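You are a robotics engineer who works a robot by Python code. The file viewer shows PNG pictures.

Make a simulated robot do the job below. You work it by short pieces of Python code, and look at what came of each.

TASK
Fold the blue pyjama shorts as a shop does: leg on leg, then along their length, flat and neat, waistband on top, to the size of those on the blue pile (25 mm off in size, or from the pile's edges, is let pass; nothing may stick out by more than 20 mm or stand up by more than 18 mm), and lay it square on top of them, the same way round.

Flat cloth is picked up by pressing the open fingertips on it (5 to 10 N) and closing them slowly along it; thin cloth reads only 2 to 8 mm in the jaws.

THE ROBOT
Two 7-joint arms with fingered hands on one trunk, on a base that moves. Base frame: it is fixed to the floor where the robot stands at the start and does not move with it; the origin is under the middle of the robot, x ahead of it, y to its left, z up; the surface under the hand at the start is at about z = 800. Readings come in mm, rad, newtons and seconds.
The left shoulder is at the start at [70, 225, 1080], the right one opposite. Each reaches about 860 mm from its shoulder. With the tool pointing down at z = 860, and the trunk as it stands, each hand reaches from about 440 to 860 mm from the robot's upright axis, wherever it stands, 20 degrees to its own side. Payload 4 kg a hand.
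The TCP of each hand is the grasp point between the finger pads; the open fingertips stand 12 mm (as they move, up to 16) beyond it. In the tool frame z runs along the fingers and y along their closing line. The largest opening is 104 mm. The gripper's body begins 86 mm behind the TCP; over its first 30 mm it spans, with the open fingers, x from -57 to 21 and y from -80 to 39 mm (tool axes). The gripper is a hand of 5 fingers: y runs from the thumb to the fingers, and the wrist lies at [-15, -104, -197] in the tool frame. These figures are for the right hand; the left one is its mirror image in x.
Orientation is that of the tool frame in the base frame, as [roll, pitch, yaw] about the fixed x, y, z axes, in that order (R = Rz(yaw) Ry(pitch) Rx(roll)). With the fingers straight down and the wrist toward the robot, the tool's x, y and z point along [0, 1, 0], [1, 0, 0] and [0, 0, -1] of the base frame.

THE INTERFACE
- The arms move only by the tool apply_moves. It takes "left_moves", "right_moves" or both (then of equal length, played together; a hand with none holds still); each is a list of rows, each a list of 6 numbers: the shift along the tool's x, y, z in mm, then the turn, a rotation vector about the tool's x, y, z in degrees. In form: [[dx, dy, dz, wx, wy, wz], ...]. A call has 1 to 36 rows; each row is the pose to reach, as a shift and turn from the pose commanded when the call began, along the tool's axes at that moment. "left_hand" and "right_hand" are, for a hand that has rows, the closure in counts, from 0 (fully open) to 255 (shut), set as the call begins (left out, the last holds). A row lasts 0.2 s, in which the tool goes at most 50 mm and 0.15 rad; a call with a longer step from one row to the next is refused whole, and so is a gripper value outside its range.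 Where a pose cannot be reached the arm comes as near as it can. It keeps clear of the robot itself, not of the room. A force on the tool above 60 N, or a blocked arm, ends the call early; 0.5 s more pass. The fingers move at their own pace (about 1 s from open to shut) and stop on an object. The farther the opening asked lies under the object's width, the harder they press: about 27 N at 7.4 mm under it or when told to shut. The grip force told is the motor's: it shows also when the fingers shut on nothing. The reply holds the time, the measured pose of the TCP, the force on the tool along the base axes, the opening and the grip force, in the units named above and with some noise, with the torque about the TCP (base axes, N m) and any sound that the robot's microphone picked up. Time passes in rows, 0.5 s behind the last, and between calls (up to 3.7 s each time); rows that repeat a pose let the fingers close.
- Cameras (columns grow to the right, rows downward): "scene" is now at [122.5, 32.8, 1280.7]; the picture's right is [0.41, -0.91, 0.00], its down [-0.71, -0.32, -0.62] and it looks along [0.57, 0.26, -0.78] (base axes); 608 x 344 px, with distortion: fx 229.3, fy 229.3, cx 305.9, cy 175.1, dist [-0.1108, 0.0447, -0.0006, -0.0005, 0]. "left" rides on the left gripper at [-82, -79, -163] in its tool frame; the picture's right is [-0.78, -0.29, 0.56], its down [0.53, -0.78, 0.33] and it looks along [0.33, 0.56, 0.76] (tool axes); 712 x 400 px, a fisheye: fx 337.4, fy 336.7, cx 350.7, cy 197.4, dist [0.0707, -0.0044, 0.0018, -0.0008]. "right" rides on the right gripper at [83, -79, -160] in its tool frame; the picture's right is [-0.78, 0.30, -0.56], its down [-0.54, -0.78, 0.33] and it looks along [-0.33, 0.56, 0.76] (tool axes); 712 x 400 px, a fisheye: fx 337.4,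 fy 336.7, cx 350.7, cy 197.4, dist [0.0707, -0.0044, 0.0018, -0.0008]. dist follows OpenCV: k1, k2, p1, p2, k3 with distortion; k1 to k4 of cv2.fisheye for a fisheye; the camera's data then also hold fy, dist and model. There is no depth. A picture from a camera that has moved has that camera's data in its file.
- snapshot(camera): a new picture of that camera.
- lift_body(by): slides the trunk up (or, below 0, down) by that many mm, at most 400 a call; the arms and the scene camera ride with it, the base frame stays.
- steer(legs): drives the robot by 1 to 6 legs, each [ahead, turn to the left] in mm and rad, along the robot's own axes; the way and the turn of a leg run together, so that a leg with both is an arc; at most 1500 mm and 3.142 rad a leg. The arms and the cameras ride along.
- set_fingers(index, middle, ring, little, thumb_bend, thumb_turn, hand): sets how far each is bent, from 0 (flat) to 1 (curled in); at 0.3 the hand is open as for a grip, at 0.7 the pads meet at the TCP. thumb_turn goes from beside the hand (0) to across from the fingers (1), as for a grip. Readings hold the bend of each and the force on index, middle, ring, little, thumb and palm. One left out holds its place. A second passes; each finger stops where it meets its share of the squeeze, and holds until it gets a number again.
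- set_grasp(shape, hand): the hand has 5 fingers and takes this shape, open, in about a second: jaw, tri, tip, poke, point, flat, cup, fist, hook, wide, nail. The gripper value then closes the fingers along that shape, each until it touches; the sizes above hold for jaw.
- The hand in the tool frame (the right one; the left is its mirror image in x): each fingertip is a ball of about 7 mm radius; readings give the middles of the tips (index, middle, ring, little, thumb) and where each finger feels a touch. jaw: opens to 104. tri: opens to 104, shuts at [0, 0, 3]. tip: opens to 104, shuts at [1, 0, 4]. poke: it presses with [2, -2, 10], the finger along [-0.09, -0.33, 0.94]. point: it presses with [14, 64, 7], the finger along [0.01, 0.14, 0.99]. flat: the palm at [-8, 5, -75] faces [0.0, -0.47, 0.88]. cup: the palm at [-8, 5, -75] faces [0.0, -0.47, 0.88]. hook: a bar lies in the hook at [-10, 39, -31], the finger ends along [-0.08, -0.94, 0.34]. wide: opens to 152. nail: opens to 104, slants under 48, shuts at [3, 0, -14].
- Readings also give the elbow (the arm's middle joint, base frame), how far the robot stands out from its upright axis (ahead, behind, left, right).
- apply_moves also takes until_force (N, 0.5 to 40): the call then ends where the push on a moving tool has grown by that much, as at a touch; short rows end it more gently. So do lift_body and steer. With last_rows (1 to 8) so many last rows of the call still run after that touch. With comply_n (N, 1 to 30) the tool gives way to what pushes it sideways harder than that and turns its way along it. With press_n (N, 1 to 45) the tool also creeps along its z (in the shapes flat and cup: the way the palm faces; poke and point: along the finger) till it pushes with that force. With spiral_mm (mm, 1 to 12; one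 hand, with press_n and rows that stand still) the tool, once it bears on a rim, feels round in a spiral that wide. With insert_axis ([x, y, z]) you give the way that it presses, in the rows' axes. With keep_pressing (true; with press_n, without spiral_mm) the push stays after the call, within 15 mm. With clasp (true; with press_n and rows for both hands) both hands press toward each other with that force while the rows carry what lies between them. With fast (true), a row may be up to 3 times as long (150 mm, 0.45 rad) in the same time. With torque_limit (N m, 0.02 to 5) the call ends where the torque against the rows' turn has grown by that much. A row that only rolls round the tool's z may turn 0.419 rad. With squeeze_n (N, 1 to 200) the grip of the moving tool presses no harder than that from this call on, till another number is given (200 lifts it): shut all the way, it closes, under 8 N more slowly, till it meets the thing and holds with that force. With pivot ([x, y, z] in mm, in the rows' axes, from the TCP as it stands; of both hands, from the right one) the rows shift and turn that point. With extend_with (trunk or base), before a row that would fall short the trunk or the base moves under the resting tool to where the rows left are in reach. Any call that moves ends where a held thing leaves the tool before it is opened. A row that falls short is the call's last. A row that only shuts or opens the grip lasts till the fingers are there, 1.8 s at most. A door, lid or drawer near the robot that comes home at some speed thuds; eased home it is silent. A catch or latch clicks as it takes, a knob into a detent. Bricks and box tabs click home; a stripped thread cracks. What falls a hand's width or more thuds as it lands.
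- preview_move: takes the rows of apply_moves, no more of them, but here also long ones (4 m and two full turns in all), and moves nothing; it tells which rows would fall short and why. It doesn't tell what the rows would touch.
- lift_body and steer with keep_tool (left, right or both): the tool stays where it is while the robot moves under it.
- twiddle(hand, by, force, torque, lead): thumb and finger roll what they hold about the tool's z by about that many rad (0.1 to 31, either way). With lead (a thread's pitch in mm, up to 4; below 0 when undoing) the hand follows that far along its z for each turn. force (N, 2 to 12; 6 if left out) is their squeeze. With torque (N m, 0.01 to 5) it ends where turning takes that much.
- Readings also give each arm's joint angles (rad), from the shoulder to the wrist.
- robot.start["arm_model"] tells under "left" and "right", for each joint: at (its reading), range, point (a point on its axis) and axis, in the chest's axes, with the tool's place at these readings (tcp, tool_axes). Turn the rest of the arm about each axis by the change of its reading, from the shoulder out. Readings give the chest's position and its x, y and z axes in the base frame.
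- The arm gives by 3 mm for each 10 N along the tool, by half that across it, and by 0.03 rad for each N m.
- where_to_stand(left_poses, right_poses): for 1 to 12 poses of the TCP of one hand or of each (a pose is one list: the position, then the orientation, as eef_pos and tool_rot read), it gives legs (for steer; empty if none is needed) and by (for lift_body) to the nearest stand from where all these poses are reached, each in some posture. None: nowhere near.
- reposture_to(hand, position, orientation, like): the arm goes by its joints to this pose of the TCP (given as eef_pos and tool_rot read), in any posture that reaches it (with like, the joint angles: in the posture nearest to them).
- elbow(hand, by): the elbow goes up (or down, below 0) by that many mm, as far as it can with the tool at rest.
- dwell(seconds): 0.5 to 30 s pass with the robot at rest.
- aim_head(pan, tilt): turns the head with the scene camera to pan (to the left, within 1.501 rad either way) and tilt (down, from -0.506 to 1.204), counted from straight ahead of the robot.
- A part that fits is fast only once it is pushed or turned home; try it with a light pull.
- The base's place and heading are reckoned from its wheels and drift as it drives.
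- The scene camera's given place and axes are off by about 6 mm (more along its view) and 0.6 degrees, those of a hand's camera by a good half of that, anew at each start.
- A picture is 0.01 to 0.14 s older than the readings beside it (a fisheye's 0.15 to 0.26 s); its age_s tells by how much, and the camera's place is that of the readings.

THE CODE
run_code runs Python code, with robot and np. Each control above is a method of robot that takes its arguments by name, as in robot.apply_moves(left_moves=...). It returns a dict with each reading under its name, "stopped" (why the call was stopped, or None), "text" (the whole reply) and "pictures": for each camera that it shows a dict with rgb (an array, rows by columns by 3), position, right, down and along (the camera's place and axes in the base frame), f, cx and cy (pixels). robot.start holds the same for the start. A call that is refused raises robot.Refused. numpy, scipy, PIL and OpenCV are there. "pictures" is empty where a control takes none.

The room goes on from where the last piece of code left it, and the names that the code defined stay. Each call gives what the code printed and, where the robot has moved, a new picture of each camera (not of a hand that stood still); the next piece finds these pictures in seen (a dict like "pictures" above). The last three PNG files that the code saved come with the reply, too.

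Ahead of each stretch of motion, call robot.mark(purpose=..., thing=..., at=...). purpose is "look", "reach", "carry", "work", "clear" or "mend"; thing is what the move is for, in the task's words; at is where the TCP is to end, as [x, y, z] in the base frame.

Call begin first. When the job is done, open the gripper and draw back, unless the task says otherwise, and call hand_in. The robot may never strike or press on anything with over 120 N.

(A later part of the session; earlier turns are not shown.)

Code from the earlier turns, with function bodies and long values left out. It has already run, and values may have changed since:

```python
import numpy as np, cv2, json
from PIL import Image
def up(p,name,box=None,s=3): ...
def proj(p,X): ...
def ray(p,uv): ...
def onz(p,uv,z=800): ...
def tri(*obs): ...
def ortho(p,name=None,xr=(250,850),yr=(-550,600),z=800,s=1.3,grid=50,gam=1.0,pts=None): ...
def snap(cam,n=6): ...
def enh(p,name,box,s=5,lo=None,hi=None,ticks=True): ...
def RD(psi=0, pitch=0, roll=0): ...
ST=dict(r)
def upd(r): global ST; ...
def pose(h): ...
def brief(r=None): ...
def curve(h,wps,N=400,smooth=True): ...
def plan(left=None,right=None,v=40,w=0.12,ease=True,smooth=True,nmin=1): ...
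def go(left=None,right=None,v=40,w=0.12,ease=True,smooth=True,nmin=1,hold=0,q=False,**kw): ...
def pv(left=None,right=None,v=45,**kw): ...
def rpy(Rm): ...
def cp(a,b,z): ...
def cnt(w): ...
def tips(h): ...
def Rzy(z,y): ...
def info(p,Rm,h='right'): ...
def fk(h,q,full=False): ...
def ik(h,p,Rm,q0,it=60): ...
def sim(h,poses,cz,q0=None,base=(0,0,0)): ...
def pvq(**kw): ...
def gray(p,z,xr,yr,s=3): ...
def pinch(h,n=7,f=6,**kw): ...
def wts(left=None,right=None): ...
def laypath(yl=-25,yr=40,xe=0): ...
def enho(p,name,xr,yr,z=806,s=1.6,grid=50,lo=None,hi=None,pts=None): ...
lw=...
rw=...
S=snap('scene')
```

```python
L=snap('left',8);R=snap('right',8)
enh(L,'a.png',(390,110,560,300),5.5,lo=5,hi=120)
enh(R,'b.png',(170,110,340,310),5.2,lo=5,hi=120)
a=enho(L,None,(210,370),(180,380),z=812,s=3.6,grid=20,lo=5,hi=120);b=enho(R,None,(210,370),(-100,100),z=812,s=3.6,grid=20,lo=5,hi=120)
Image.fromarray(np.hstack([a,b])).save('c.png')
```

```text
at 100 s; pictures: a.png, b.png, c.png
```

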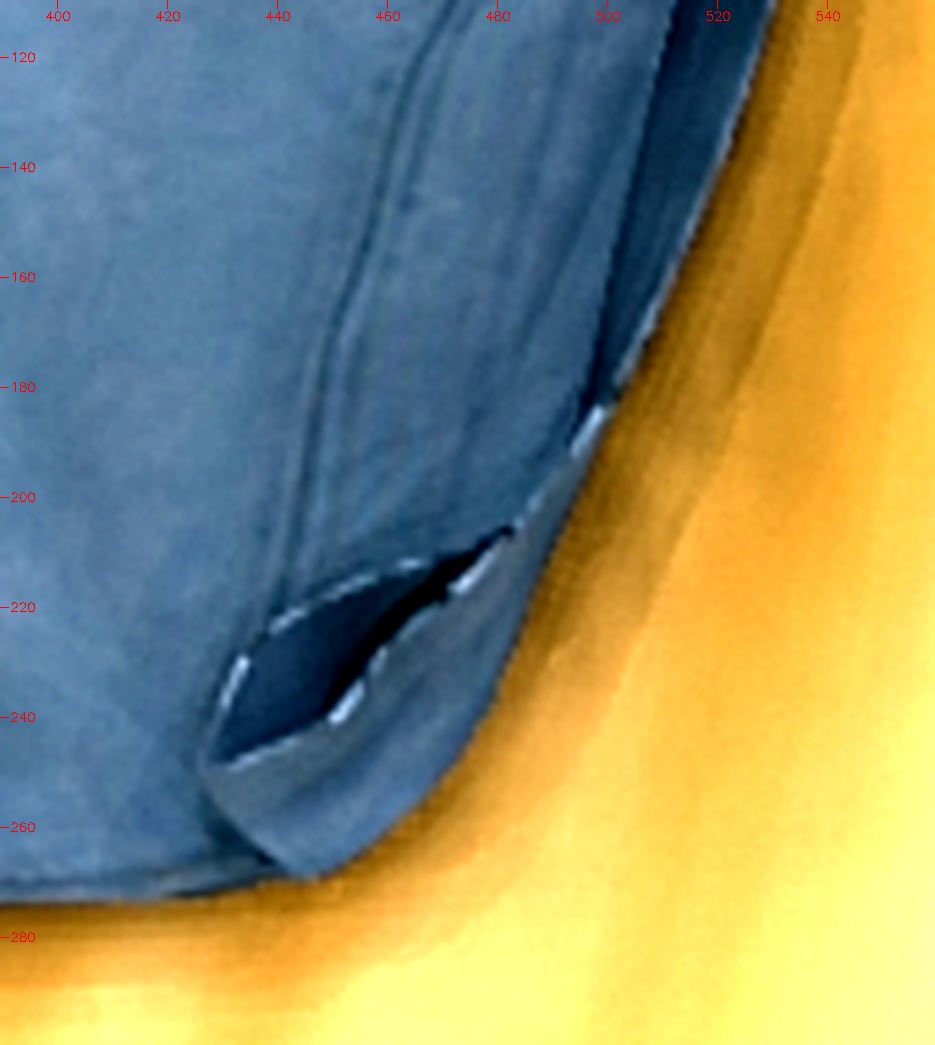

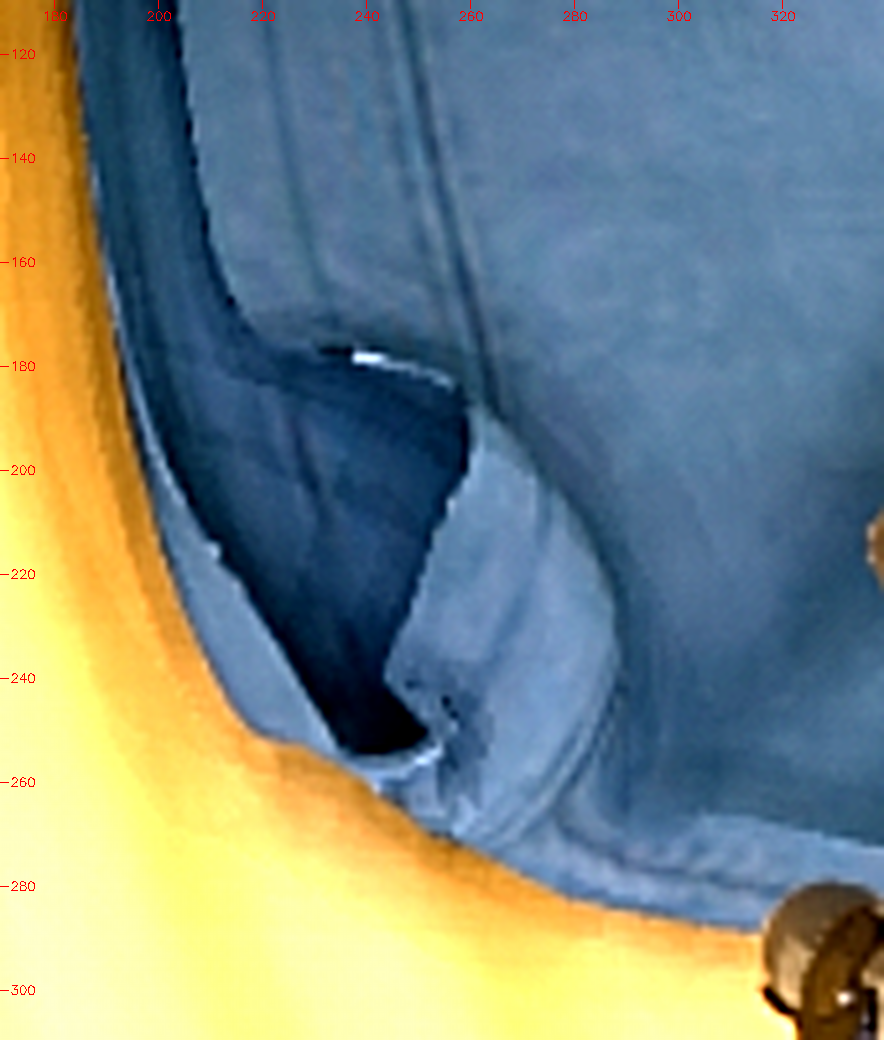

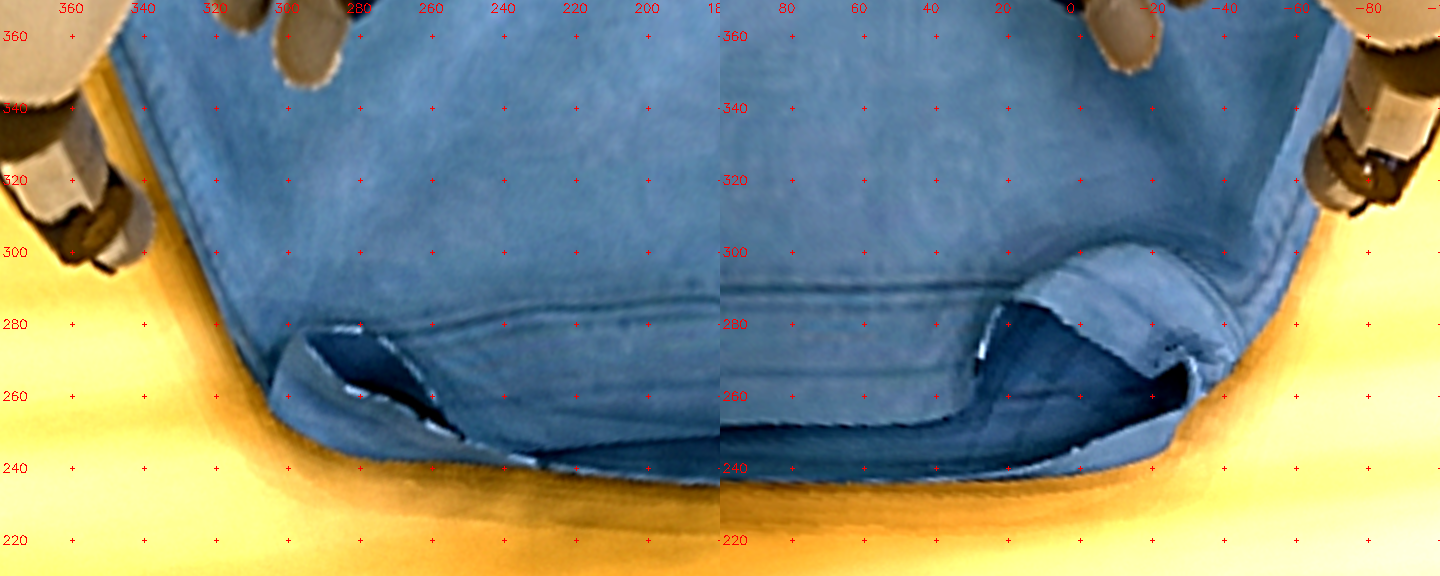

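```python
lw=[([285,285,860],RD(-33)),([270,278,819],RD(-32)),([230,303,817.5],RD(-32)),([190,328,817.5],RD(-32)),([195,345,860],RD(-32))]
rw=[([350,-75,885],RD(42)),([440,-110,905],RD(32)),([520,-135,910],RD(25)),([590,-150,910],RD(20)),([650,-150,905],RD(18))]
pvq(left=lw,right=rw,v=20)
```

```text
20 ['every row is in reach']
at 100 s; pictures: scene
```

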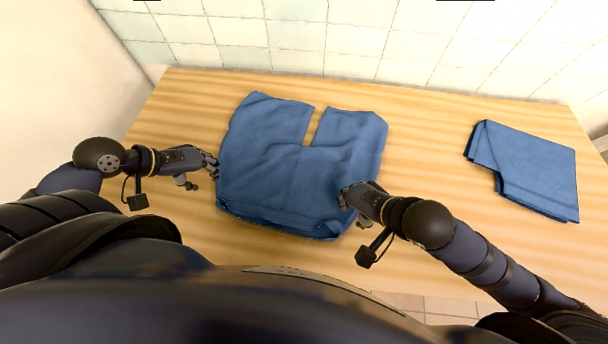

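```python
lw=[([268,290,858],RD(-33)),([262,284,819],RD(-32)),([222,309,817.5],RD(-32)),([182,334,817.5],RD(-32)),([190,350,865],RD(-32))]
pvq(left=lw,right=rw,v=20)
robot.mark(purpose='work',thing='blue pyjama shorts, smoothing the left waist corner',at=[182,334,818])
r=go(left=lw,right=rw,v=20,left_hand=cnt(75),right_hand=cnt(45))
S=snap('scene');L=snap('left');R=snap('right')
_=enho(S,'a.png',(180,760),(-230,470),s=1.8)
a=enho(L,None,(190,350),(180,380),z=808,s=3.6,grid=20,lo=5,hi=120);b=enho(R,None,(590,750),(-180,20),z=810,s=3.6,grid=20,lo=5,hi=140)
Image.fromarray(np.hstack([a,b])).save('b.png')
```

```text
20 ['every row is in reach']
t 105.0 stopped None
left [190.2, 350.2, 864.8] [-3.138, -0.003, 1.016] F [-2.5, -0.7, -0.6] w 75.4 g 0.1 ff [0.0, 0.0, 0.0, 0.0, 0.0, 0.0] elb [-184.0, 320.0, 1031.0]
right [650.3, -150.3, 904.6] [-3.14, -0.003, 1.89] F [0.5, 1.0, -2.4] w 44.3 g 0.1 ff [0.1, 0.0, 0.0, 0.1, 0.0, 0.0] elb [310.0, -382.0, 1056.0]
["left joints allow a turn about the tool's z of: [3.491, -0.175]", "right joints allow a turn about the tool's z of: [2.094, -0.175]"]
at 105 s; pictures: scene, right, left, a.png, b.png
```

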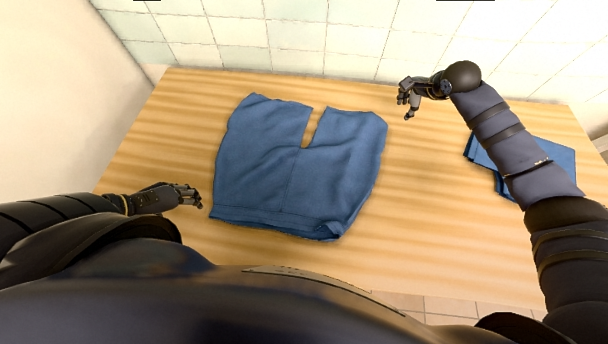

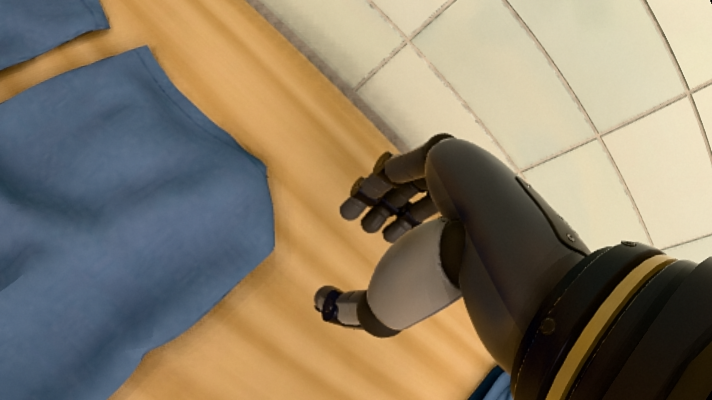

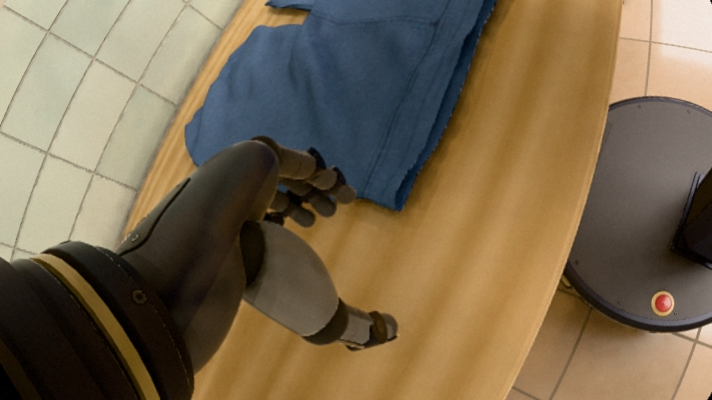

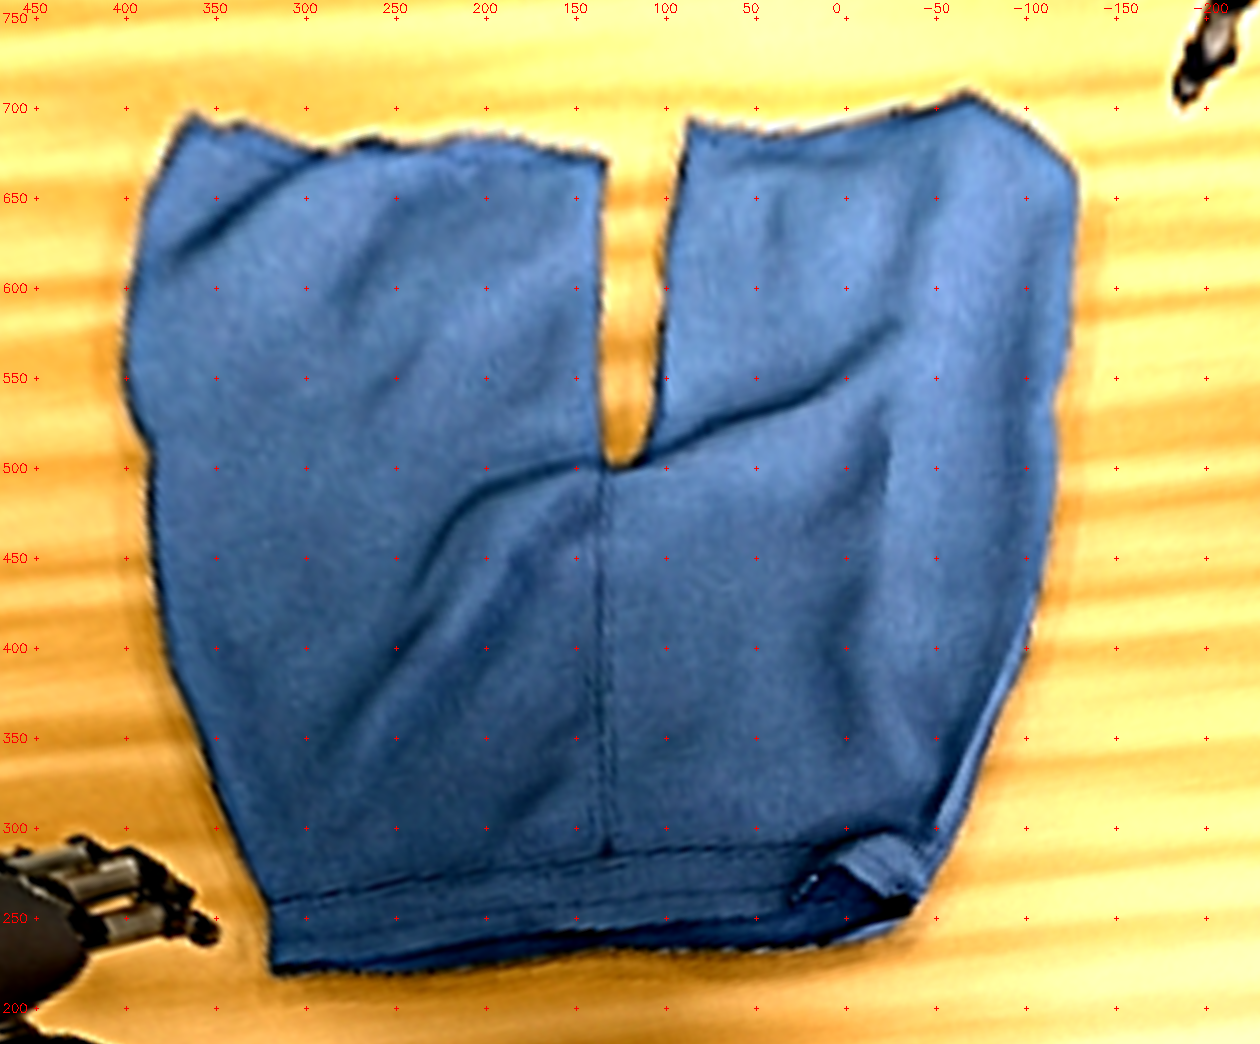

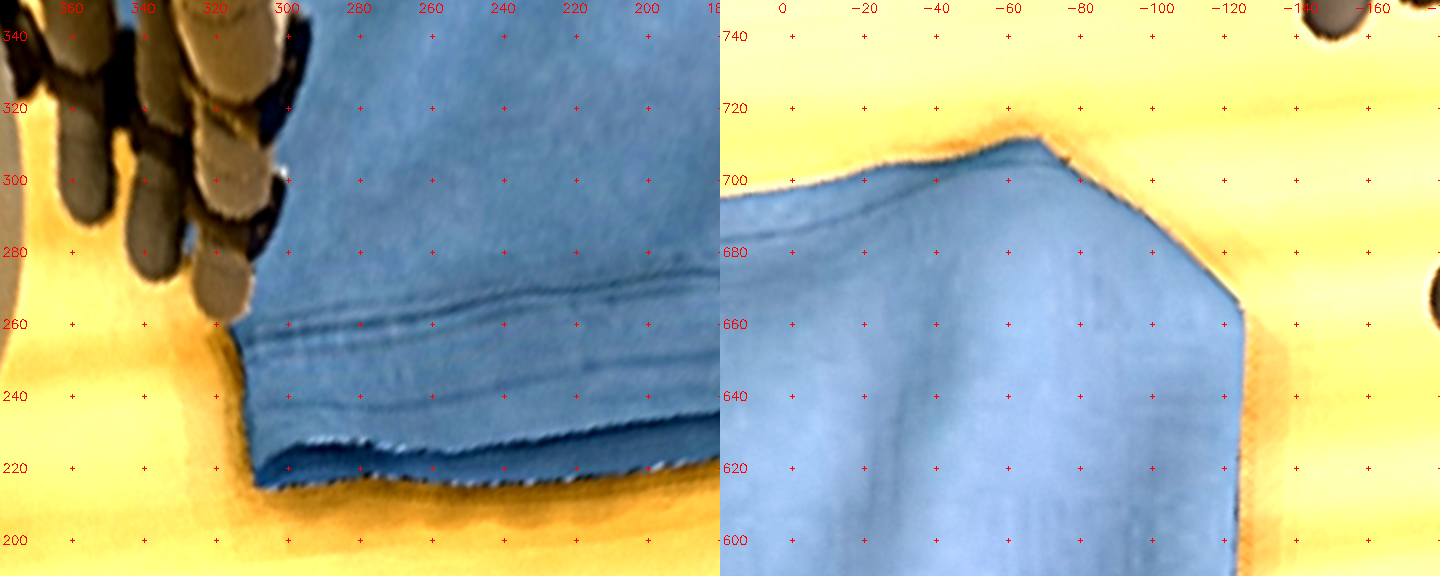

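```python
lw=[([330,350,930],RD(-45)),([530,200,920],RD(-75)),([590,122,860],RD(-85,-1)),([590,122,822],RD(-85,-1))]
rw=[([560,-70,915],RD(25)),([450,60,890],RD(35)),([395,120,850],RD(38)),([395,120,822],RD(38))]
pvq(left=lw,right=rw,v=36)
pvq(left=lw+[[640,122,815],[620,200,870],([560,290,830],RD(-60)),([700,400,815],RD(-40))],v=45)
print(ST['left_joint angles'],ST['right_joint angles'])
```

```text
17 ['every row is in reach']
30 ['left hand would fall short: row 30 (row 30: the arm is stretched; short by 9.0 mm and 0.017 rad; the last pose is in reach with the trunk moved by -50.0 mm; with extend_with the robot looks for a place from which the rows are in reach)']
[-0.972, 0.248, 0.848, 2.464, 1.278, -1.283, -0.862] [0.932, 0.543, -0.927, 1.473, -2.384, 1.157, -2.733]
at 105 s; pictures: scene
```

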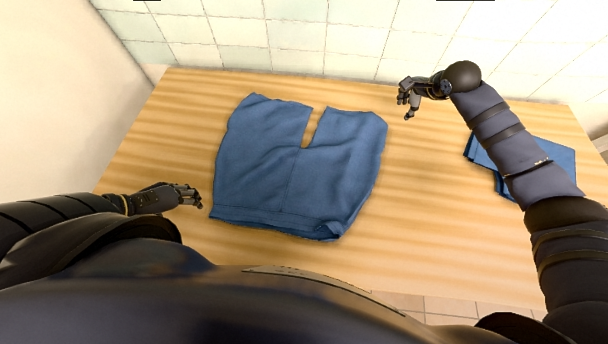

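```python
robot.mark(purpose='work',thing='blue pyjama shorts, smoothing the pleat out of the crotch',at=[630,120,815])
lw=[([330,350,930],RD(-45)),([530,200,920],RD(-75)),([590,120,860],RD(-85,-1)),([590,120,819],RD(-85,-1))]
rw=[([560,-70,915],RD(25)),([450,60,890],RD(35)),([395,120,850],RD(38)),([395,120,818],RD(38))]
r=go(left=lw,right=rw,v=36,left_hand=cnt(82),right_hand=cnt(40),q=True)
r=upd(robot.apply_moves(right_moves=[[0,0,0,0,0,0]]*3,press_n=8,keep_pressing=True)); brief(r)
r=go(left=[[590,120,819],[592,120,819],[630,119,819]],v=7,nmin=9,press_n=4)
S=snap('scene');L=snap('left');R=snap('right')
_=enho(S,'a.png',(180,780),(-230,470),s=1.7)
```

```text
t 109.7 stopped None
left [588.6, 118.5, 819.5] [-3.122, 0.0, 0.084] F [-0.1, -0.8, -1.9] w 82.1 g 0.2 ff [0.0, 0.0, 0.0, 0.0, 0.0, 0.0] elb [301.0, 317.0, 1002.0]
right [397.1, 122.1, 812.9] [3.133, 0.002, 2.227] F [-0.5, -1.6, 9.3] w 41.0 g 0.0 ff [0.0, 0.1, 0.0, 0.0, 0.0, 0.1] elb [312.0, -264.0, 998.0]
["right joints allow a turn about the tool's z of: [1.571, -0.873]"]
t 112.1 stopped None
left [628.6, 117.8, 814.0] [-3.133, 0.0, 0.077] F [-5.7, -0.2, 4.0] w 81.7 g 0.0 ff [0.0, 0.1, 0.0, 0.0, 0.1, 0.0] elb [334.0, 286.0, 1031.0]
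right [397.3, 121.9, 813.4] [3.135, 0.004, 2.229] F [0.1, -0.8, 8.6] w 37.6 g 0.0 ff [0.0, 0.0, 0.0, 0.0, 0.0, 0.1] elb [312.0, -264.0, 999.0]
["left joints allow a turn about the tool's z of: [0.349, -2.269]"]
at 112 s; pictures: scene, right, left, a.png
```

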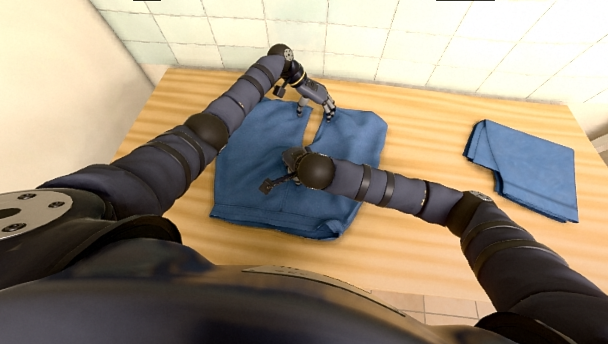

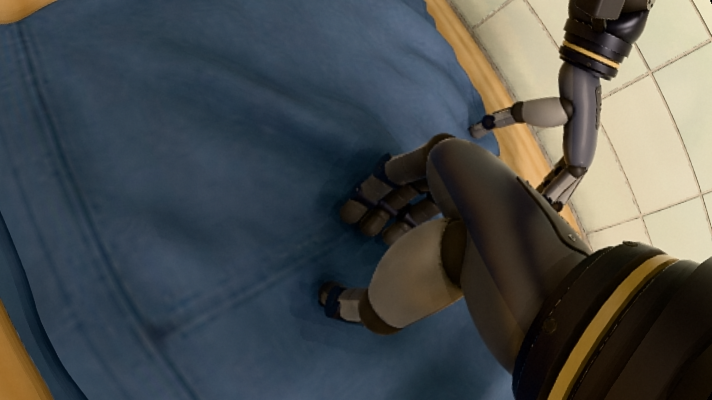

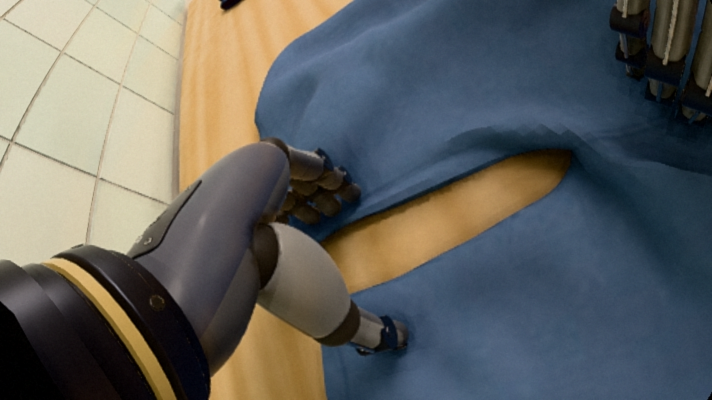

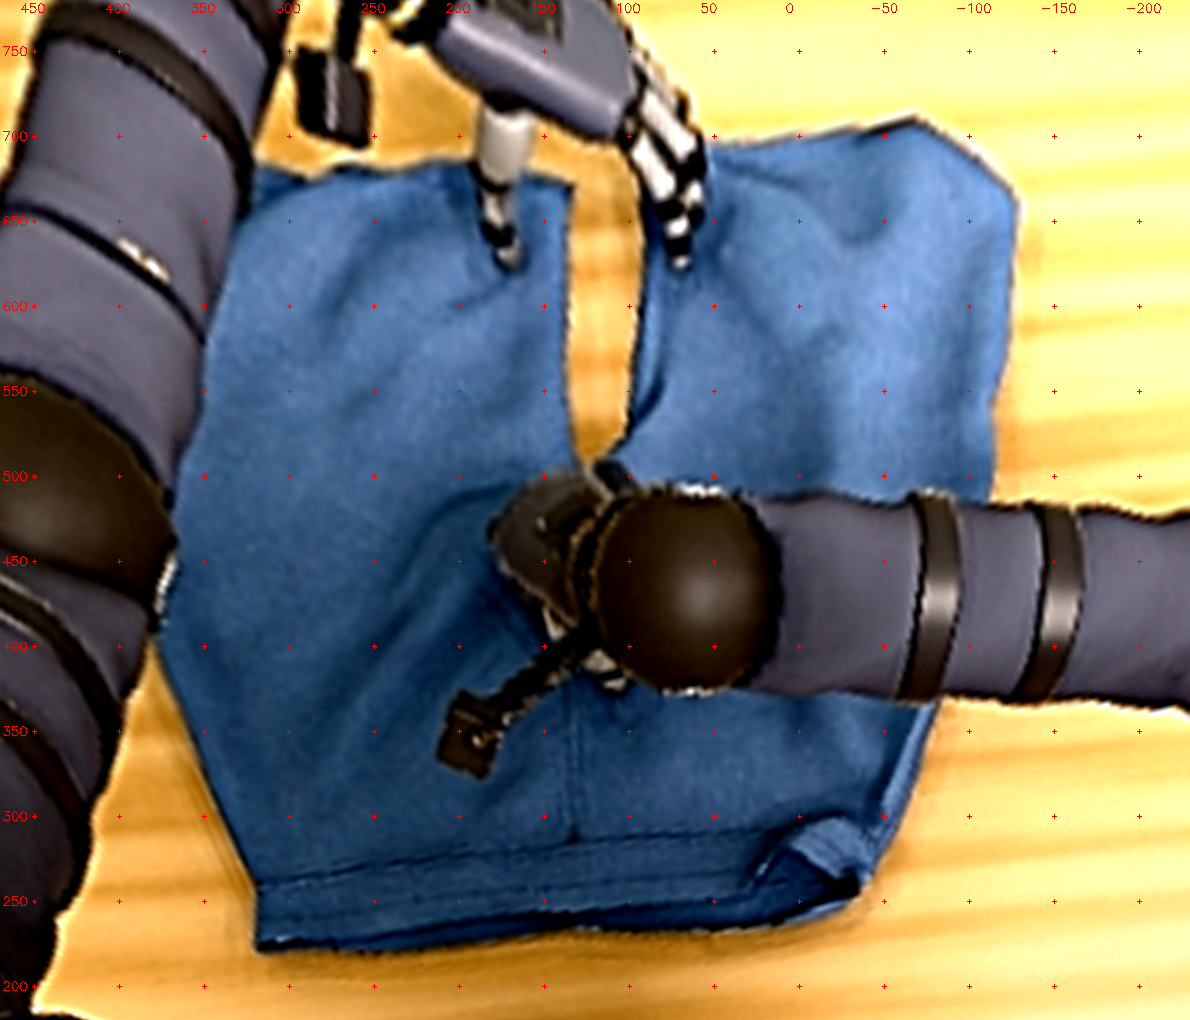

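```python
lw=[([625,125,850],RD(-85)),([550,230,905],RD(-75)),([370,220,910],RD(-70)),([280,70,875],RD(-72))]
rw=[([399,118,850],RD(38)),([440,20,905],RD(32)),([560,-95,905],RD(24)),([612,-125,880],RD(20))]
pvq(left=lw+[[262,25,818],[250,-55,818]],right=rw+[[612,-122,850],[612,-120,816]],v=36)
```

```text
21 ['every row is in reach']
at 112 s; pictures: scene
```

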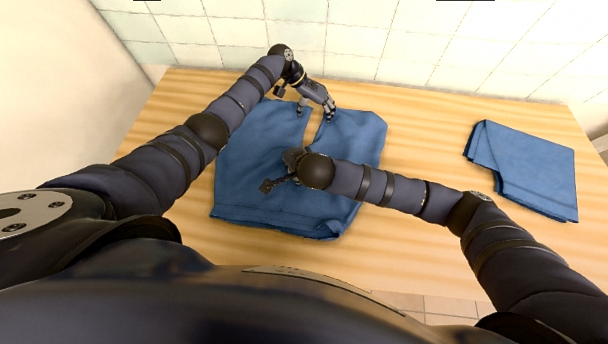

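```python
robot.mark(purpose='reach',thing='right side seam and waist corner of the blue pyjama shorts',at=[612,-120,815])
r=go(left=lw,right=rw,v=36,left_hand=cnt(46),right_hand=cnt(50))
S=snap('scene');L=snap('left');R=snap('right')
_=enho(S,'a.png',(180,780),(-230,470),s=1.7)
a=enho(L,None,(190,390),(-120,80),z=810,s=3.4,grid=20,lo=5,hi=120);b=enho(R,None,(520,720),(-180,20),z=810,s=3.4,grid=20,lo=5,hi=140)
Image.fromarray(np.hstack([a,b])).save('b.png')
```

```text
t 115.8 stopped None
left [282.4, 68.6, 871.9] [-3.129, -0.002, 0.325] F [-0.7, 0.2, -0.5] w 46.4 g 0.0 ff [0.0, 0.0, 0.0, 0.1, 0.0, 0.1] elb [90.9, 389.0, 934.0]
right [611.5, -126.0, 873.5] [-3.135, 0.002, 1.92] F [-0.5, 1.2, -1.6] w 51.5 g 0.2 ff [0.0, 0.0, 0.1, 0.1, 0.0, 0.1] elb [310.0, -404.0, 1081.0]
["left joints allow a turn about the tool's z of: [4.363, -0.175]", "right joints allow a turn about the tool's z of: [2.443, -0.349]"]
at 116 s; pictures: scene, right, left, a.png, b.png
```

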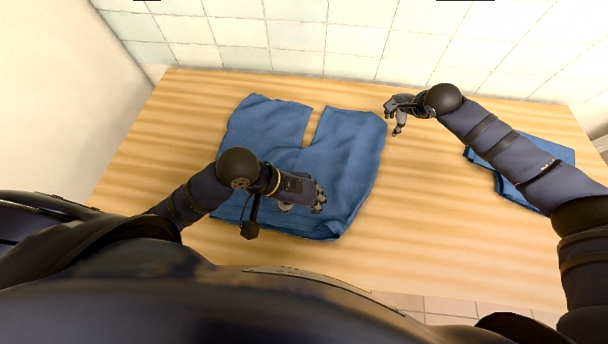

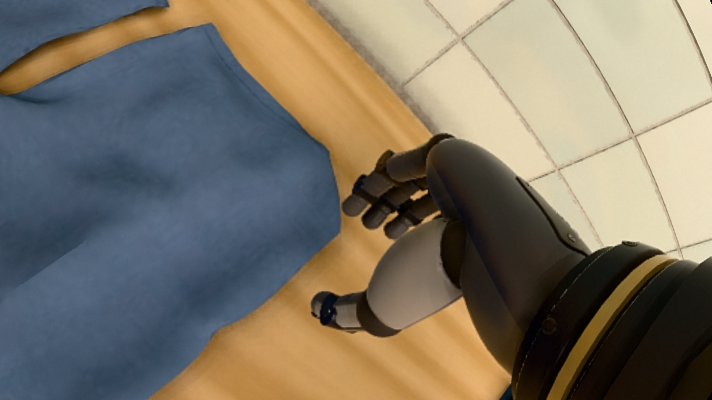

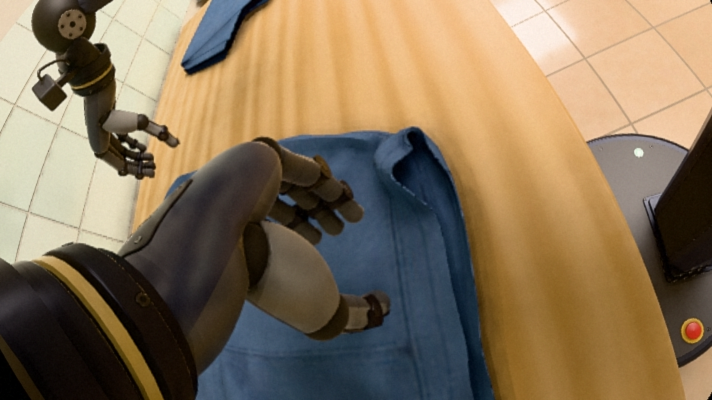

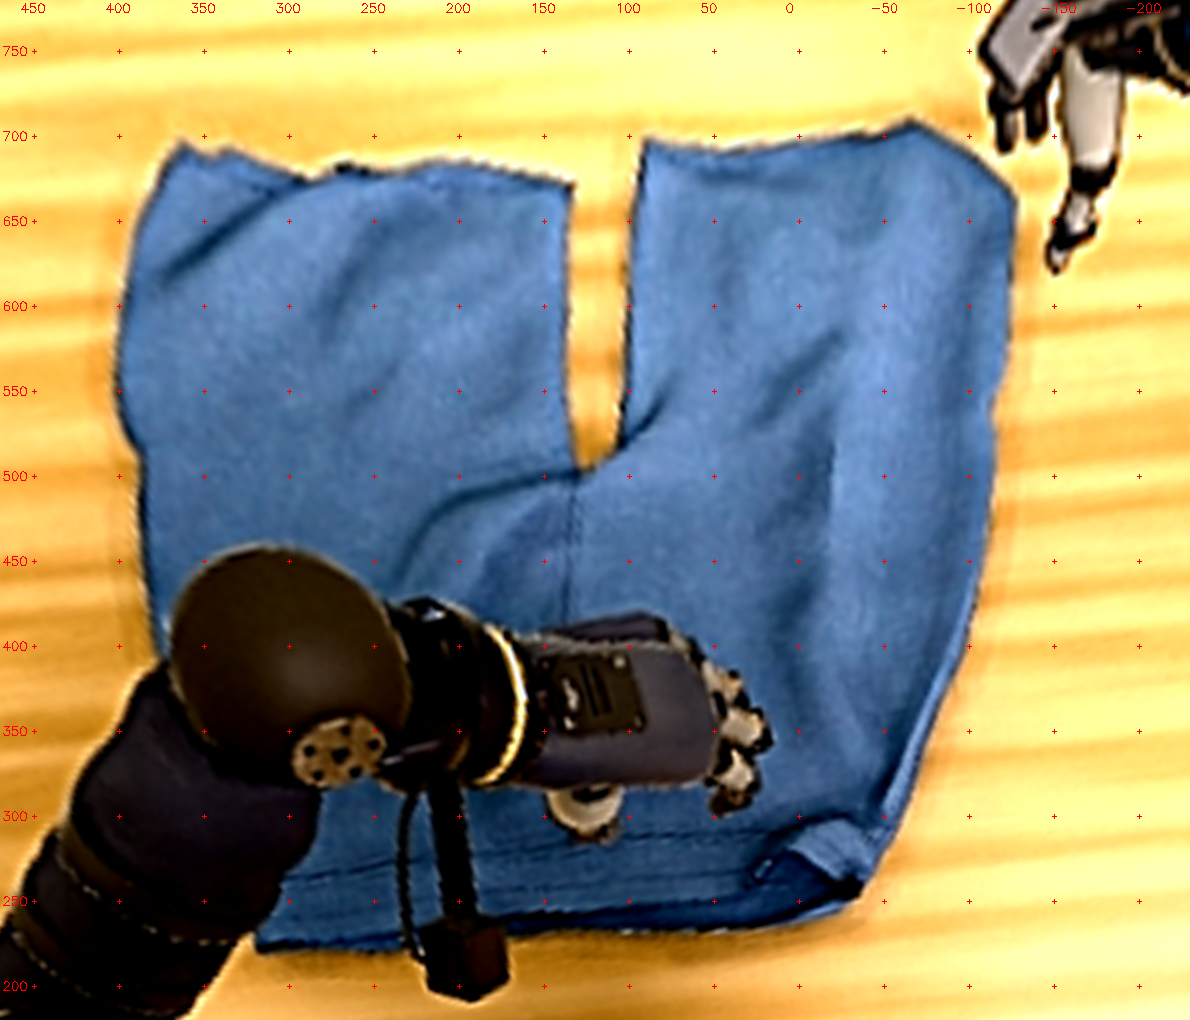

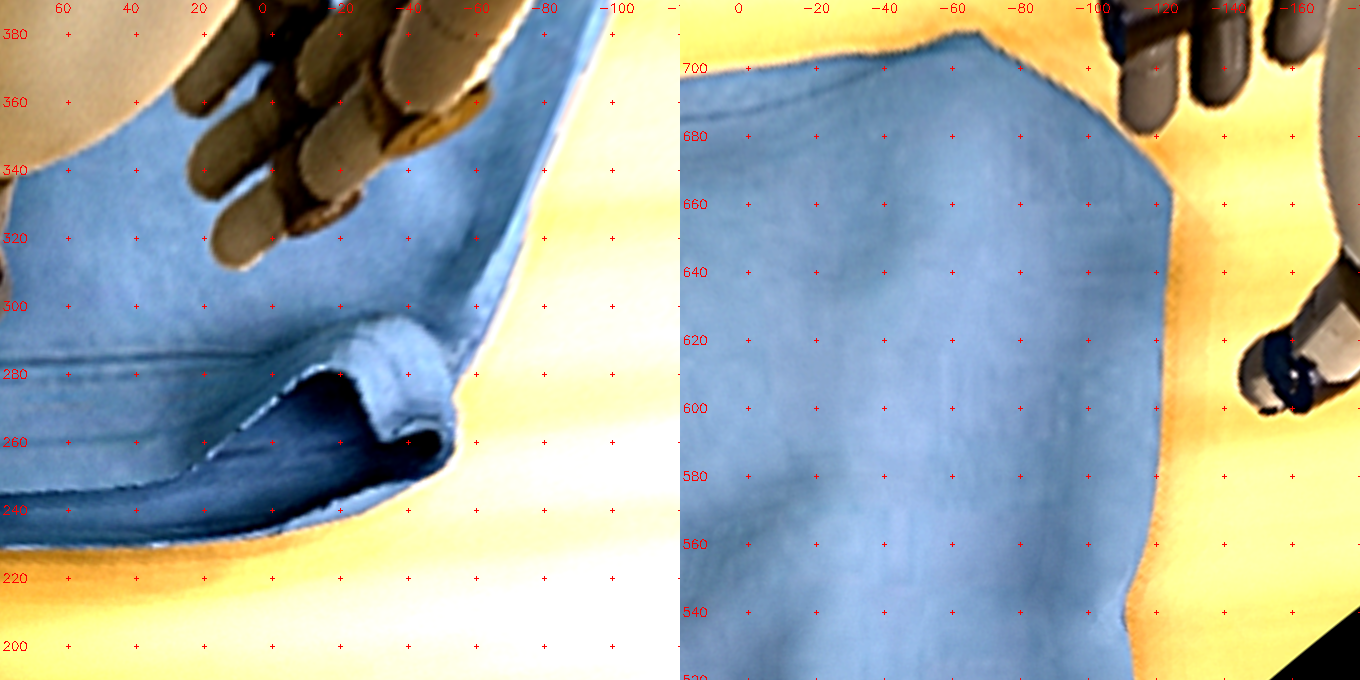

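```python
lw=[([264,72,835],RD(-84)),([262,62,818.5],RD(-85)),([260,5,818],RD(-85)),([257,-56,818],RD(-85))]
rw=[([609,-117,862],RD(17)),([607,-112,850],RD(15)),([605,-106,832],RD(12)),([605,-105,818],RD(12))]
pvq(left=lw,right=rw,v=16)
r=go(left=lw,right=rw,v=16)
L=snap('left');R=snap('right')
a=enho(L,None,(190,390),(-120,80),z=808,s=3.4,grid=20,lo=5,hi=120);b=enho(R,None,(520,720),(-180,20),z=808,s=3.4,grid=20,lo=5,hi=140)
Image.fromarray(np.hstack([a,b])).save('b.png')
```

```text
13 ['every row is in reach']
t 118.8 stopped None
left [256.6, -56.1, 818.0] [3.133, 0.002, 0.086] F [-0.9, 0.8, -0.9] w 46.3 g 0.1 ff [0.0, 0.0, 0.0, 0.0, 0.0, 0.0] elb [108.0, 294.0, 899.0]
right [605.5, -104.5, 818.2] [-3.14, -0.007, 1.782] F [-1.1, 1.4, -1.2] w 50.9 g 0.0 ff [0.1, 0.0, 0.0, 0.0, 0.0, 0.0] elb [308.0, -378.0, 1049.0]
["left joints allow a turn about the tool's z of: [3.665, -0.873]", "right joints allow a turn about the tool's z of: [2.094, -0.524]"]
at 119 s; pictures: scene, right, left, b.png
```

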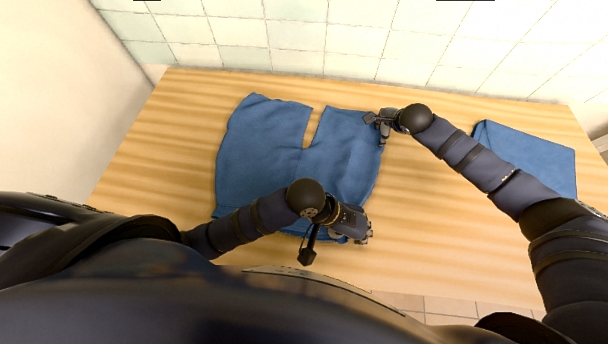

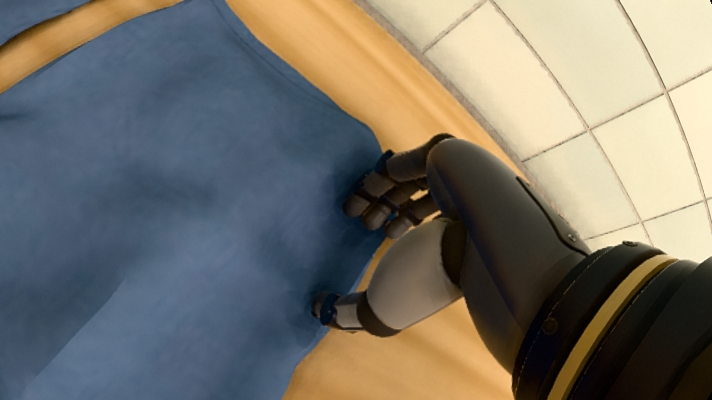

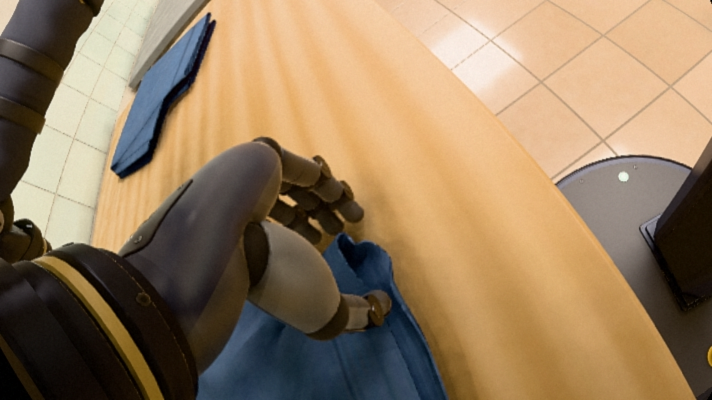

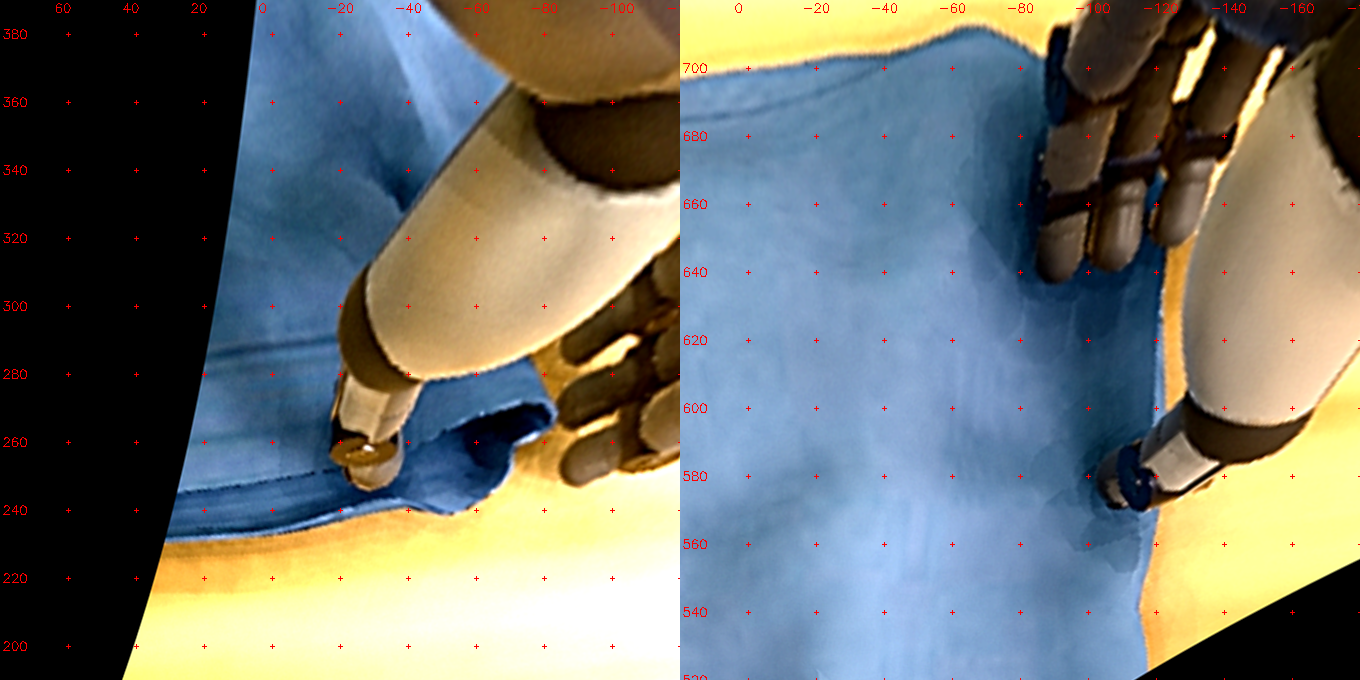

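```python
r=go(left=[[269,-64,817]],right=[[605.5,-104.5,816.5]],v=8,ease=False,q=True)
Z=[[0,0,0,0,0,0]]
r=upd(robot.apply_moves(left_moves=Z*8,right_moves=Z*8,left_hand=255,right_hand=255,press_n=6)); brief(r)
print(r['left_fingertips'],r['right_fingertips'])
L=snap('left',3);R=snap('right',3)
enh(L,'a.png',(270,170,450,350),5,lo=5,hi=130); enh(R,'b.png',(250,170,440,350),5,lo=5,hi=140)
```

```text
t 123.7 stopped None
left [268.6, -64.8, 813.8] [3.131, -0.002, 0.087] F [-2.9, 1.7, 6.1] w 0.0 g 26.5 ff [0.0, 0.1, 0.0, 0.0, 0.0, 0.0] elb [118.0, 286.0, 898.0]
right [604.9, -103.6, 813.8] [3.14, -0.007, 1.782] F [-0.2, 1.1, 6.2] w 0.0 g 27.2 ff [0.0, 0.0, 0.0, 0.0, 0.1, 0.0] elb [307.0, -377.0, 1047.0]
["left joints allow a turn about the tool's z of: [3.665, -1.222]", "right joints allow a turn about the tool's z of: [2.094, -0.524]"]
[[-7.3, 1.8, 4.5], [10.0, 1.6, 4.0], [26.2, -0.3, 0.2], [43.2, 1.9, -12.0], [0.0, -12.2, 3.7]] [[7.2, 1.0, 4.6], [-13.4, -1.0, 2.5], [-27.4, -0.2, -0.1], [-43.0, 2.6, -12.7], [0.9, -11.9, 3.2]]
at 124 s; pictures: scene, right, left, a.png, b.png
```

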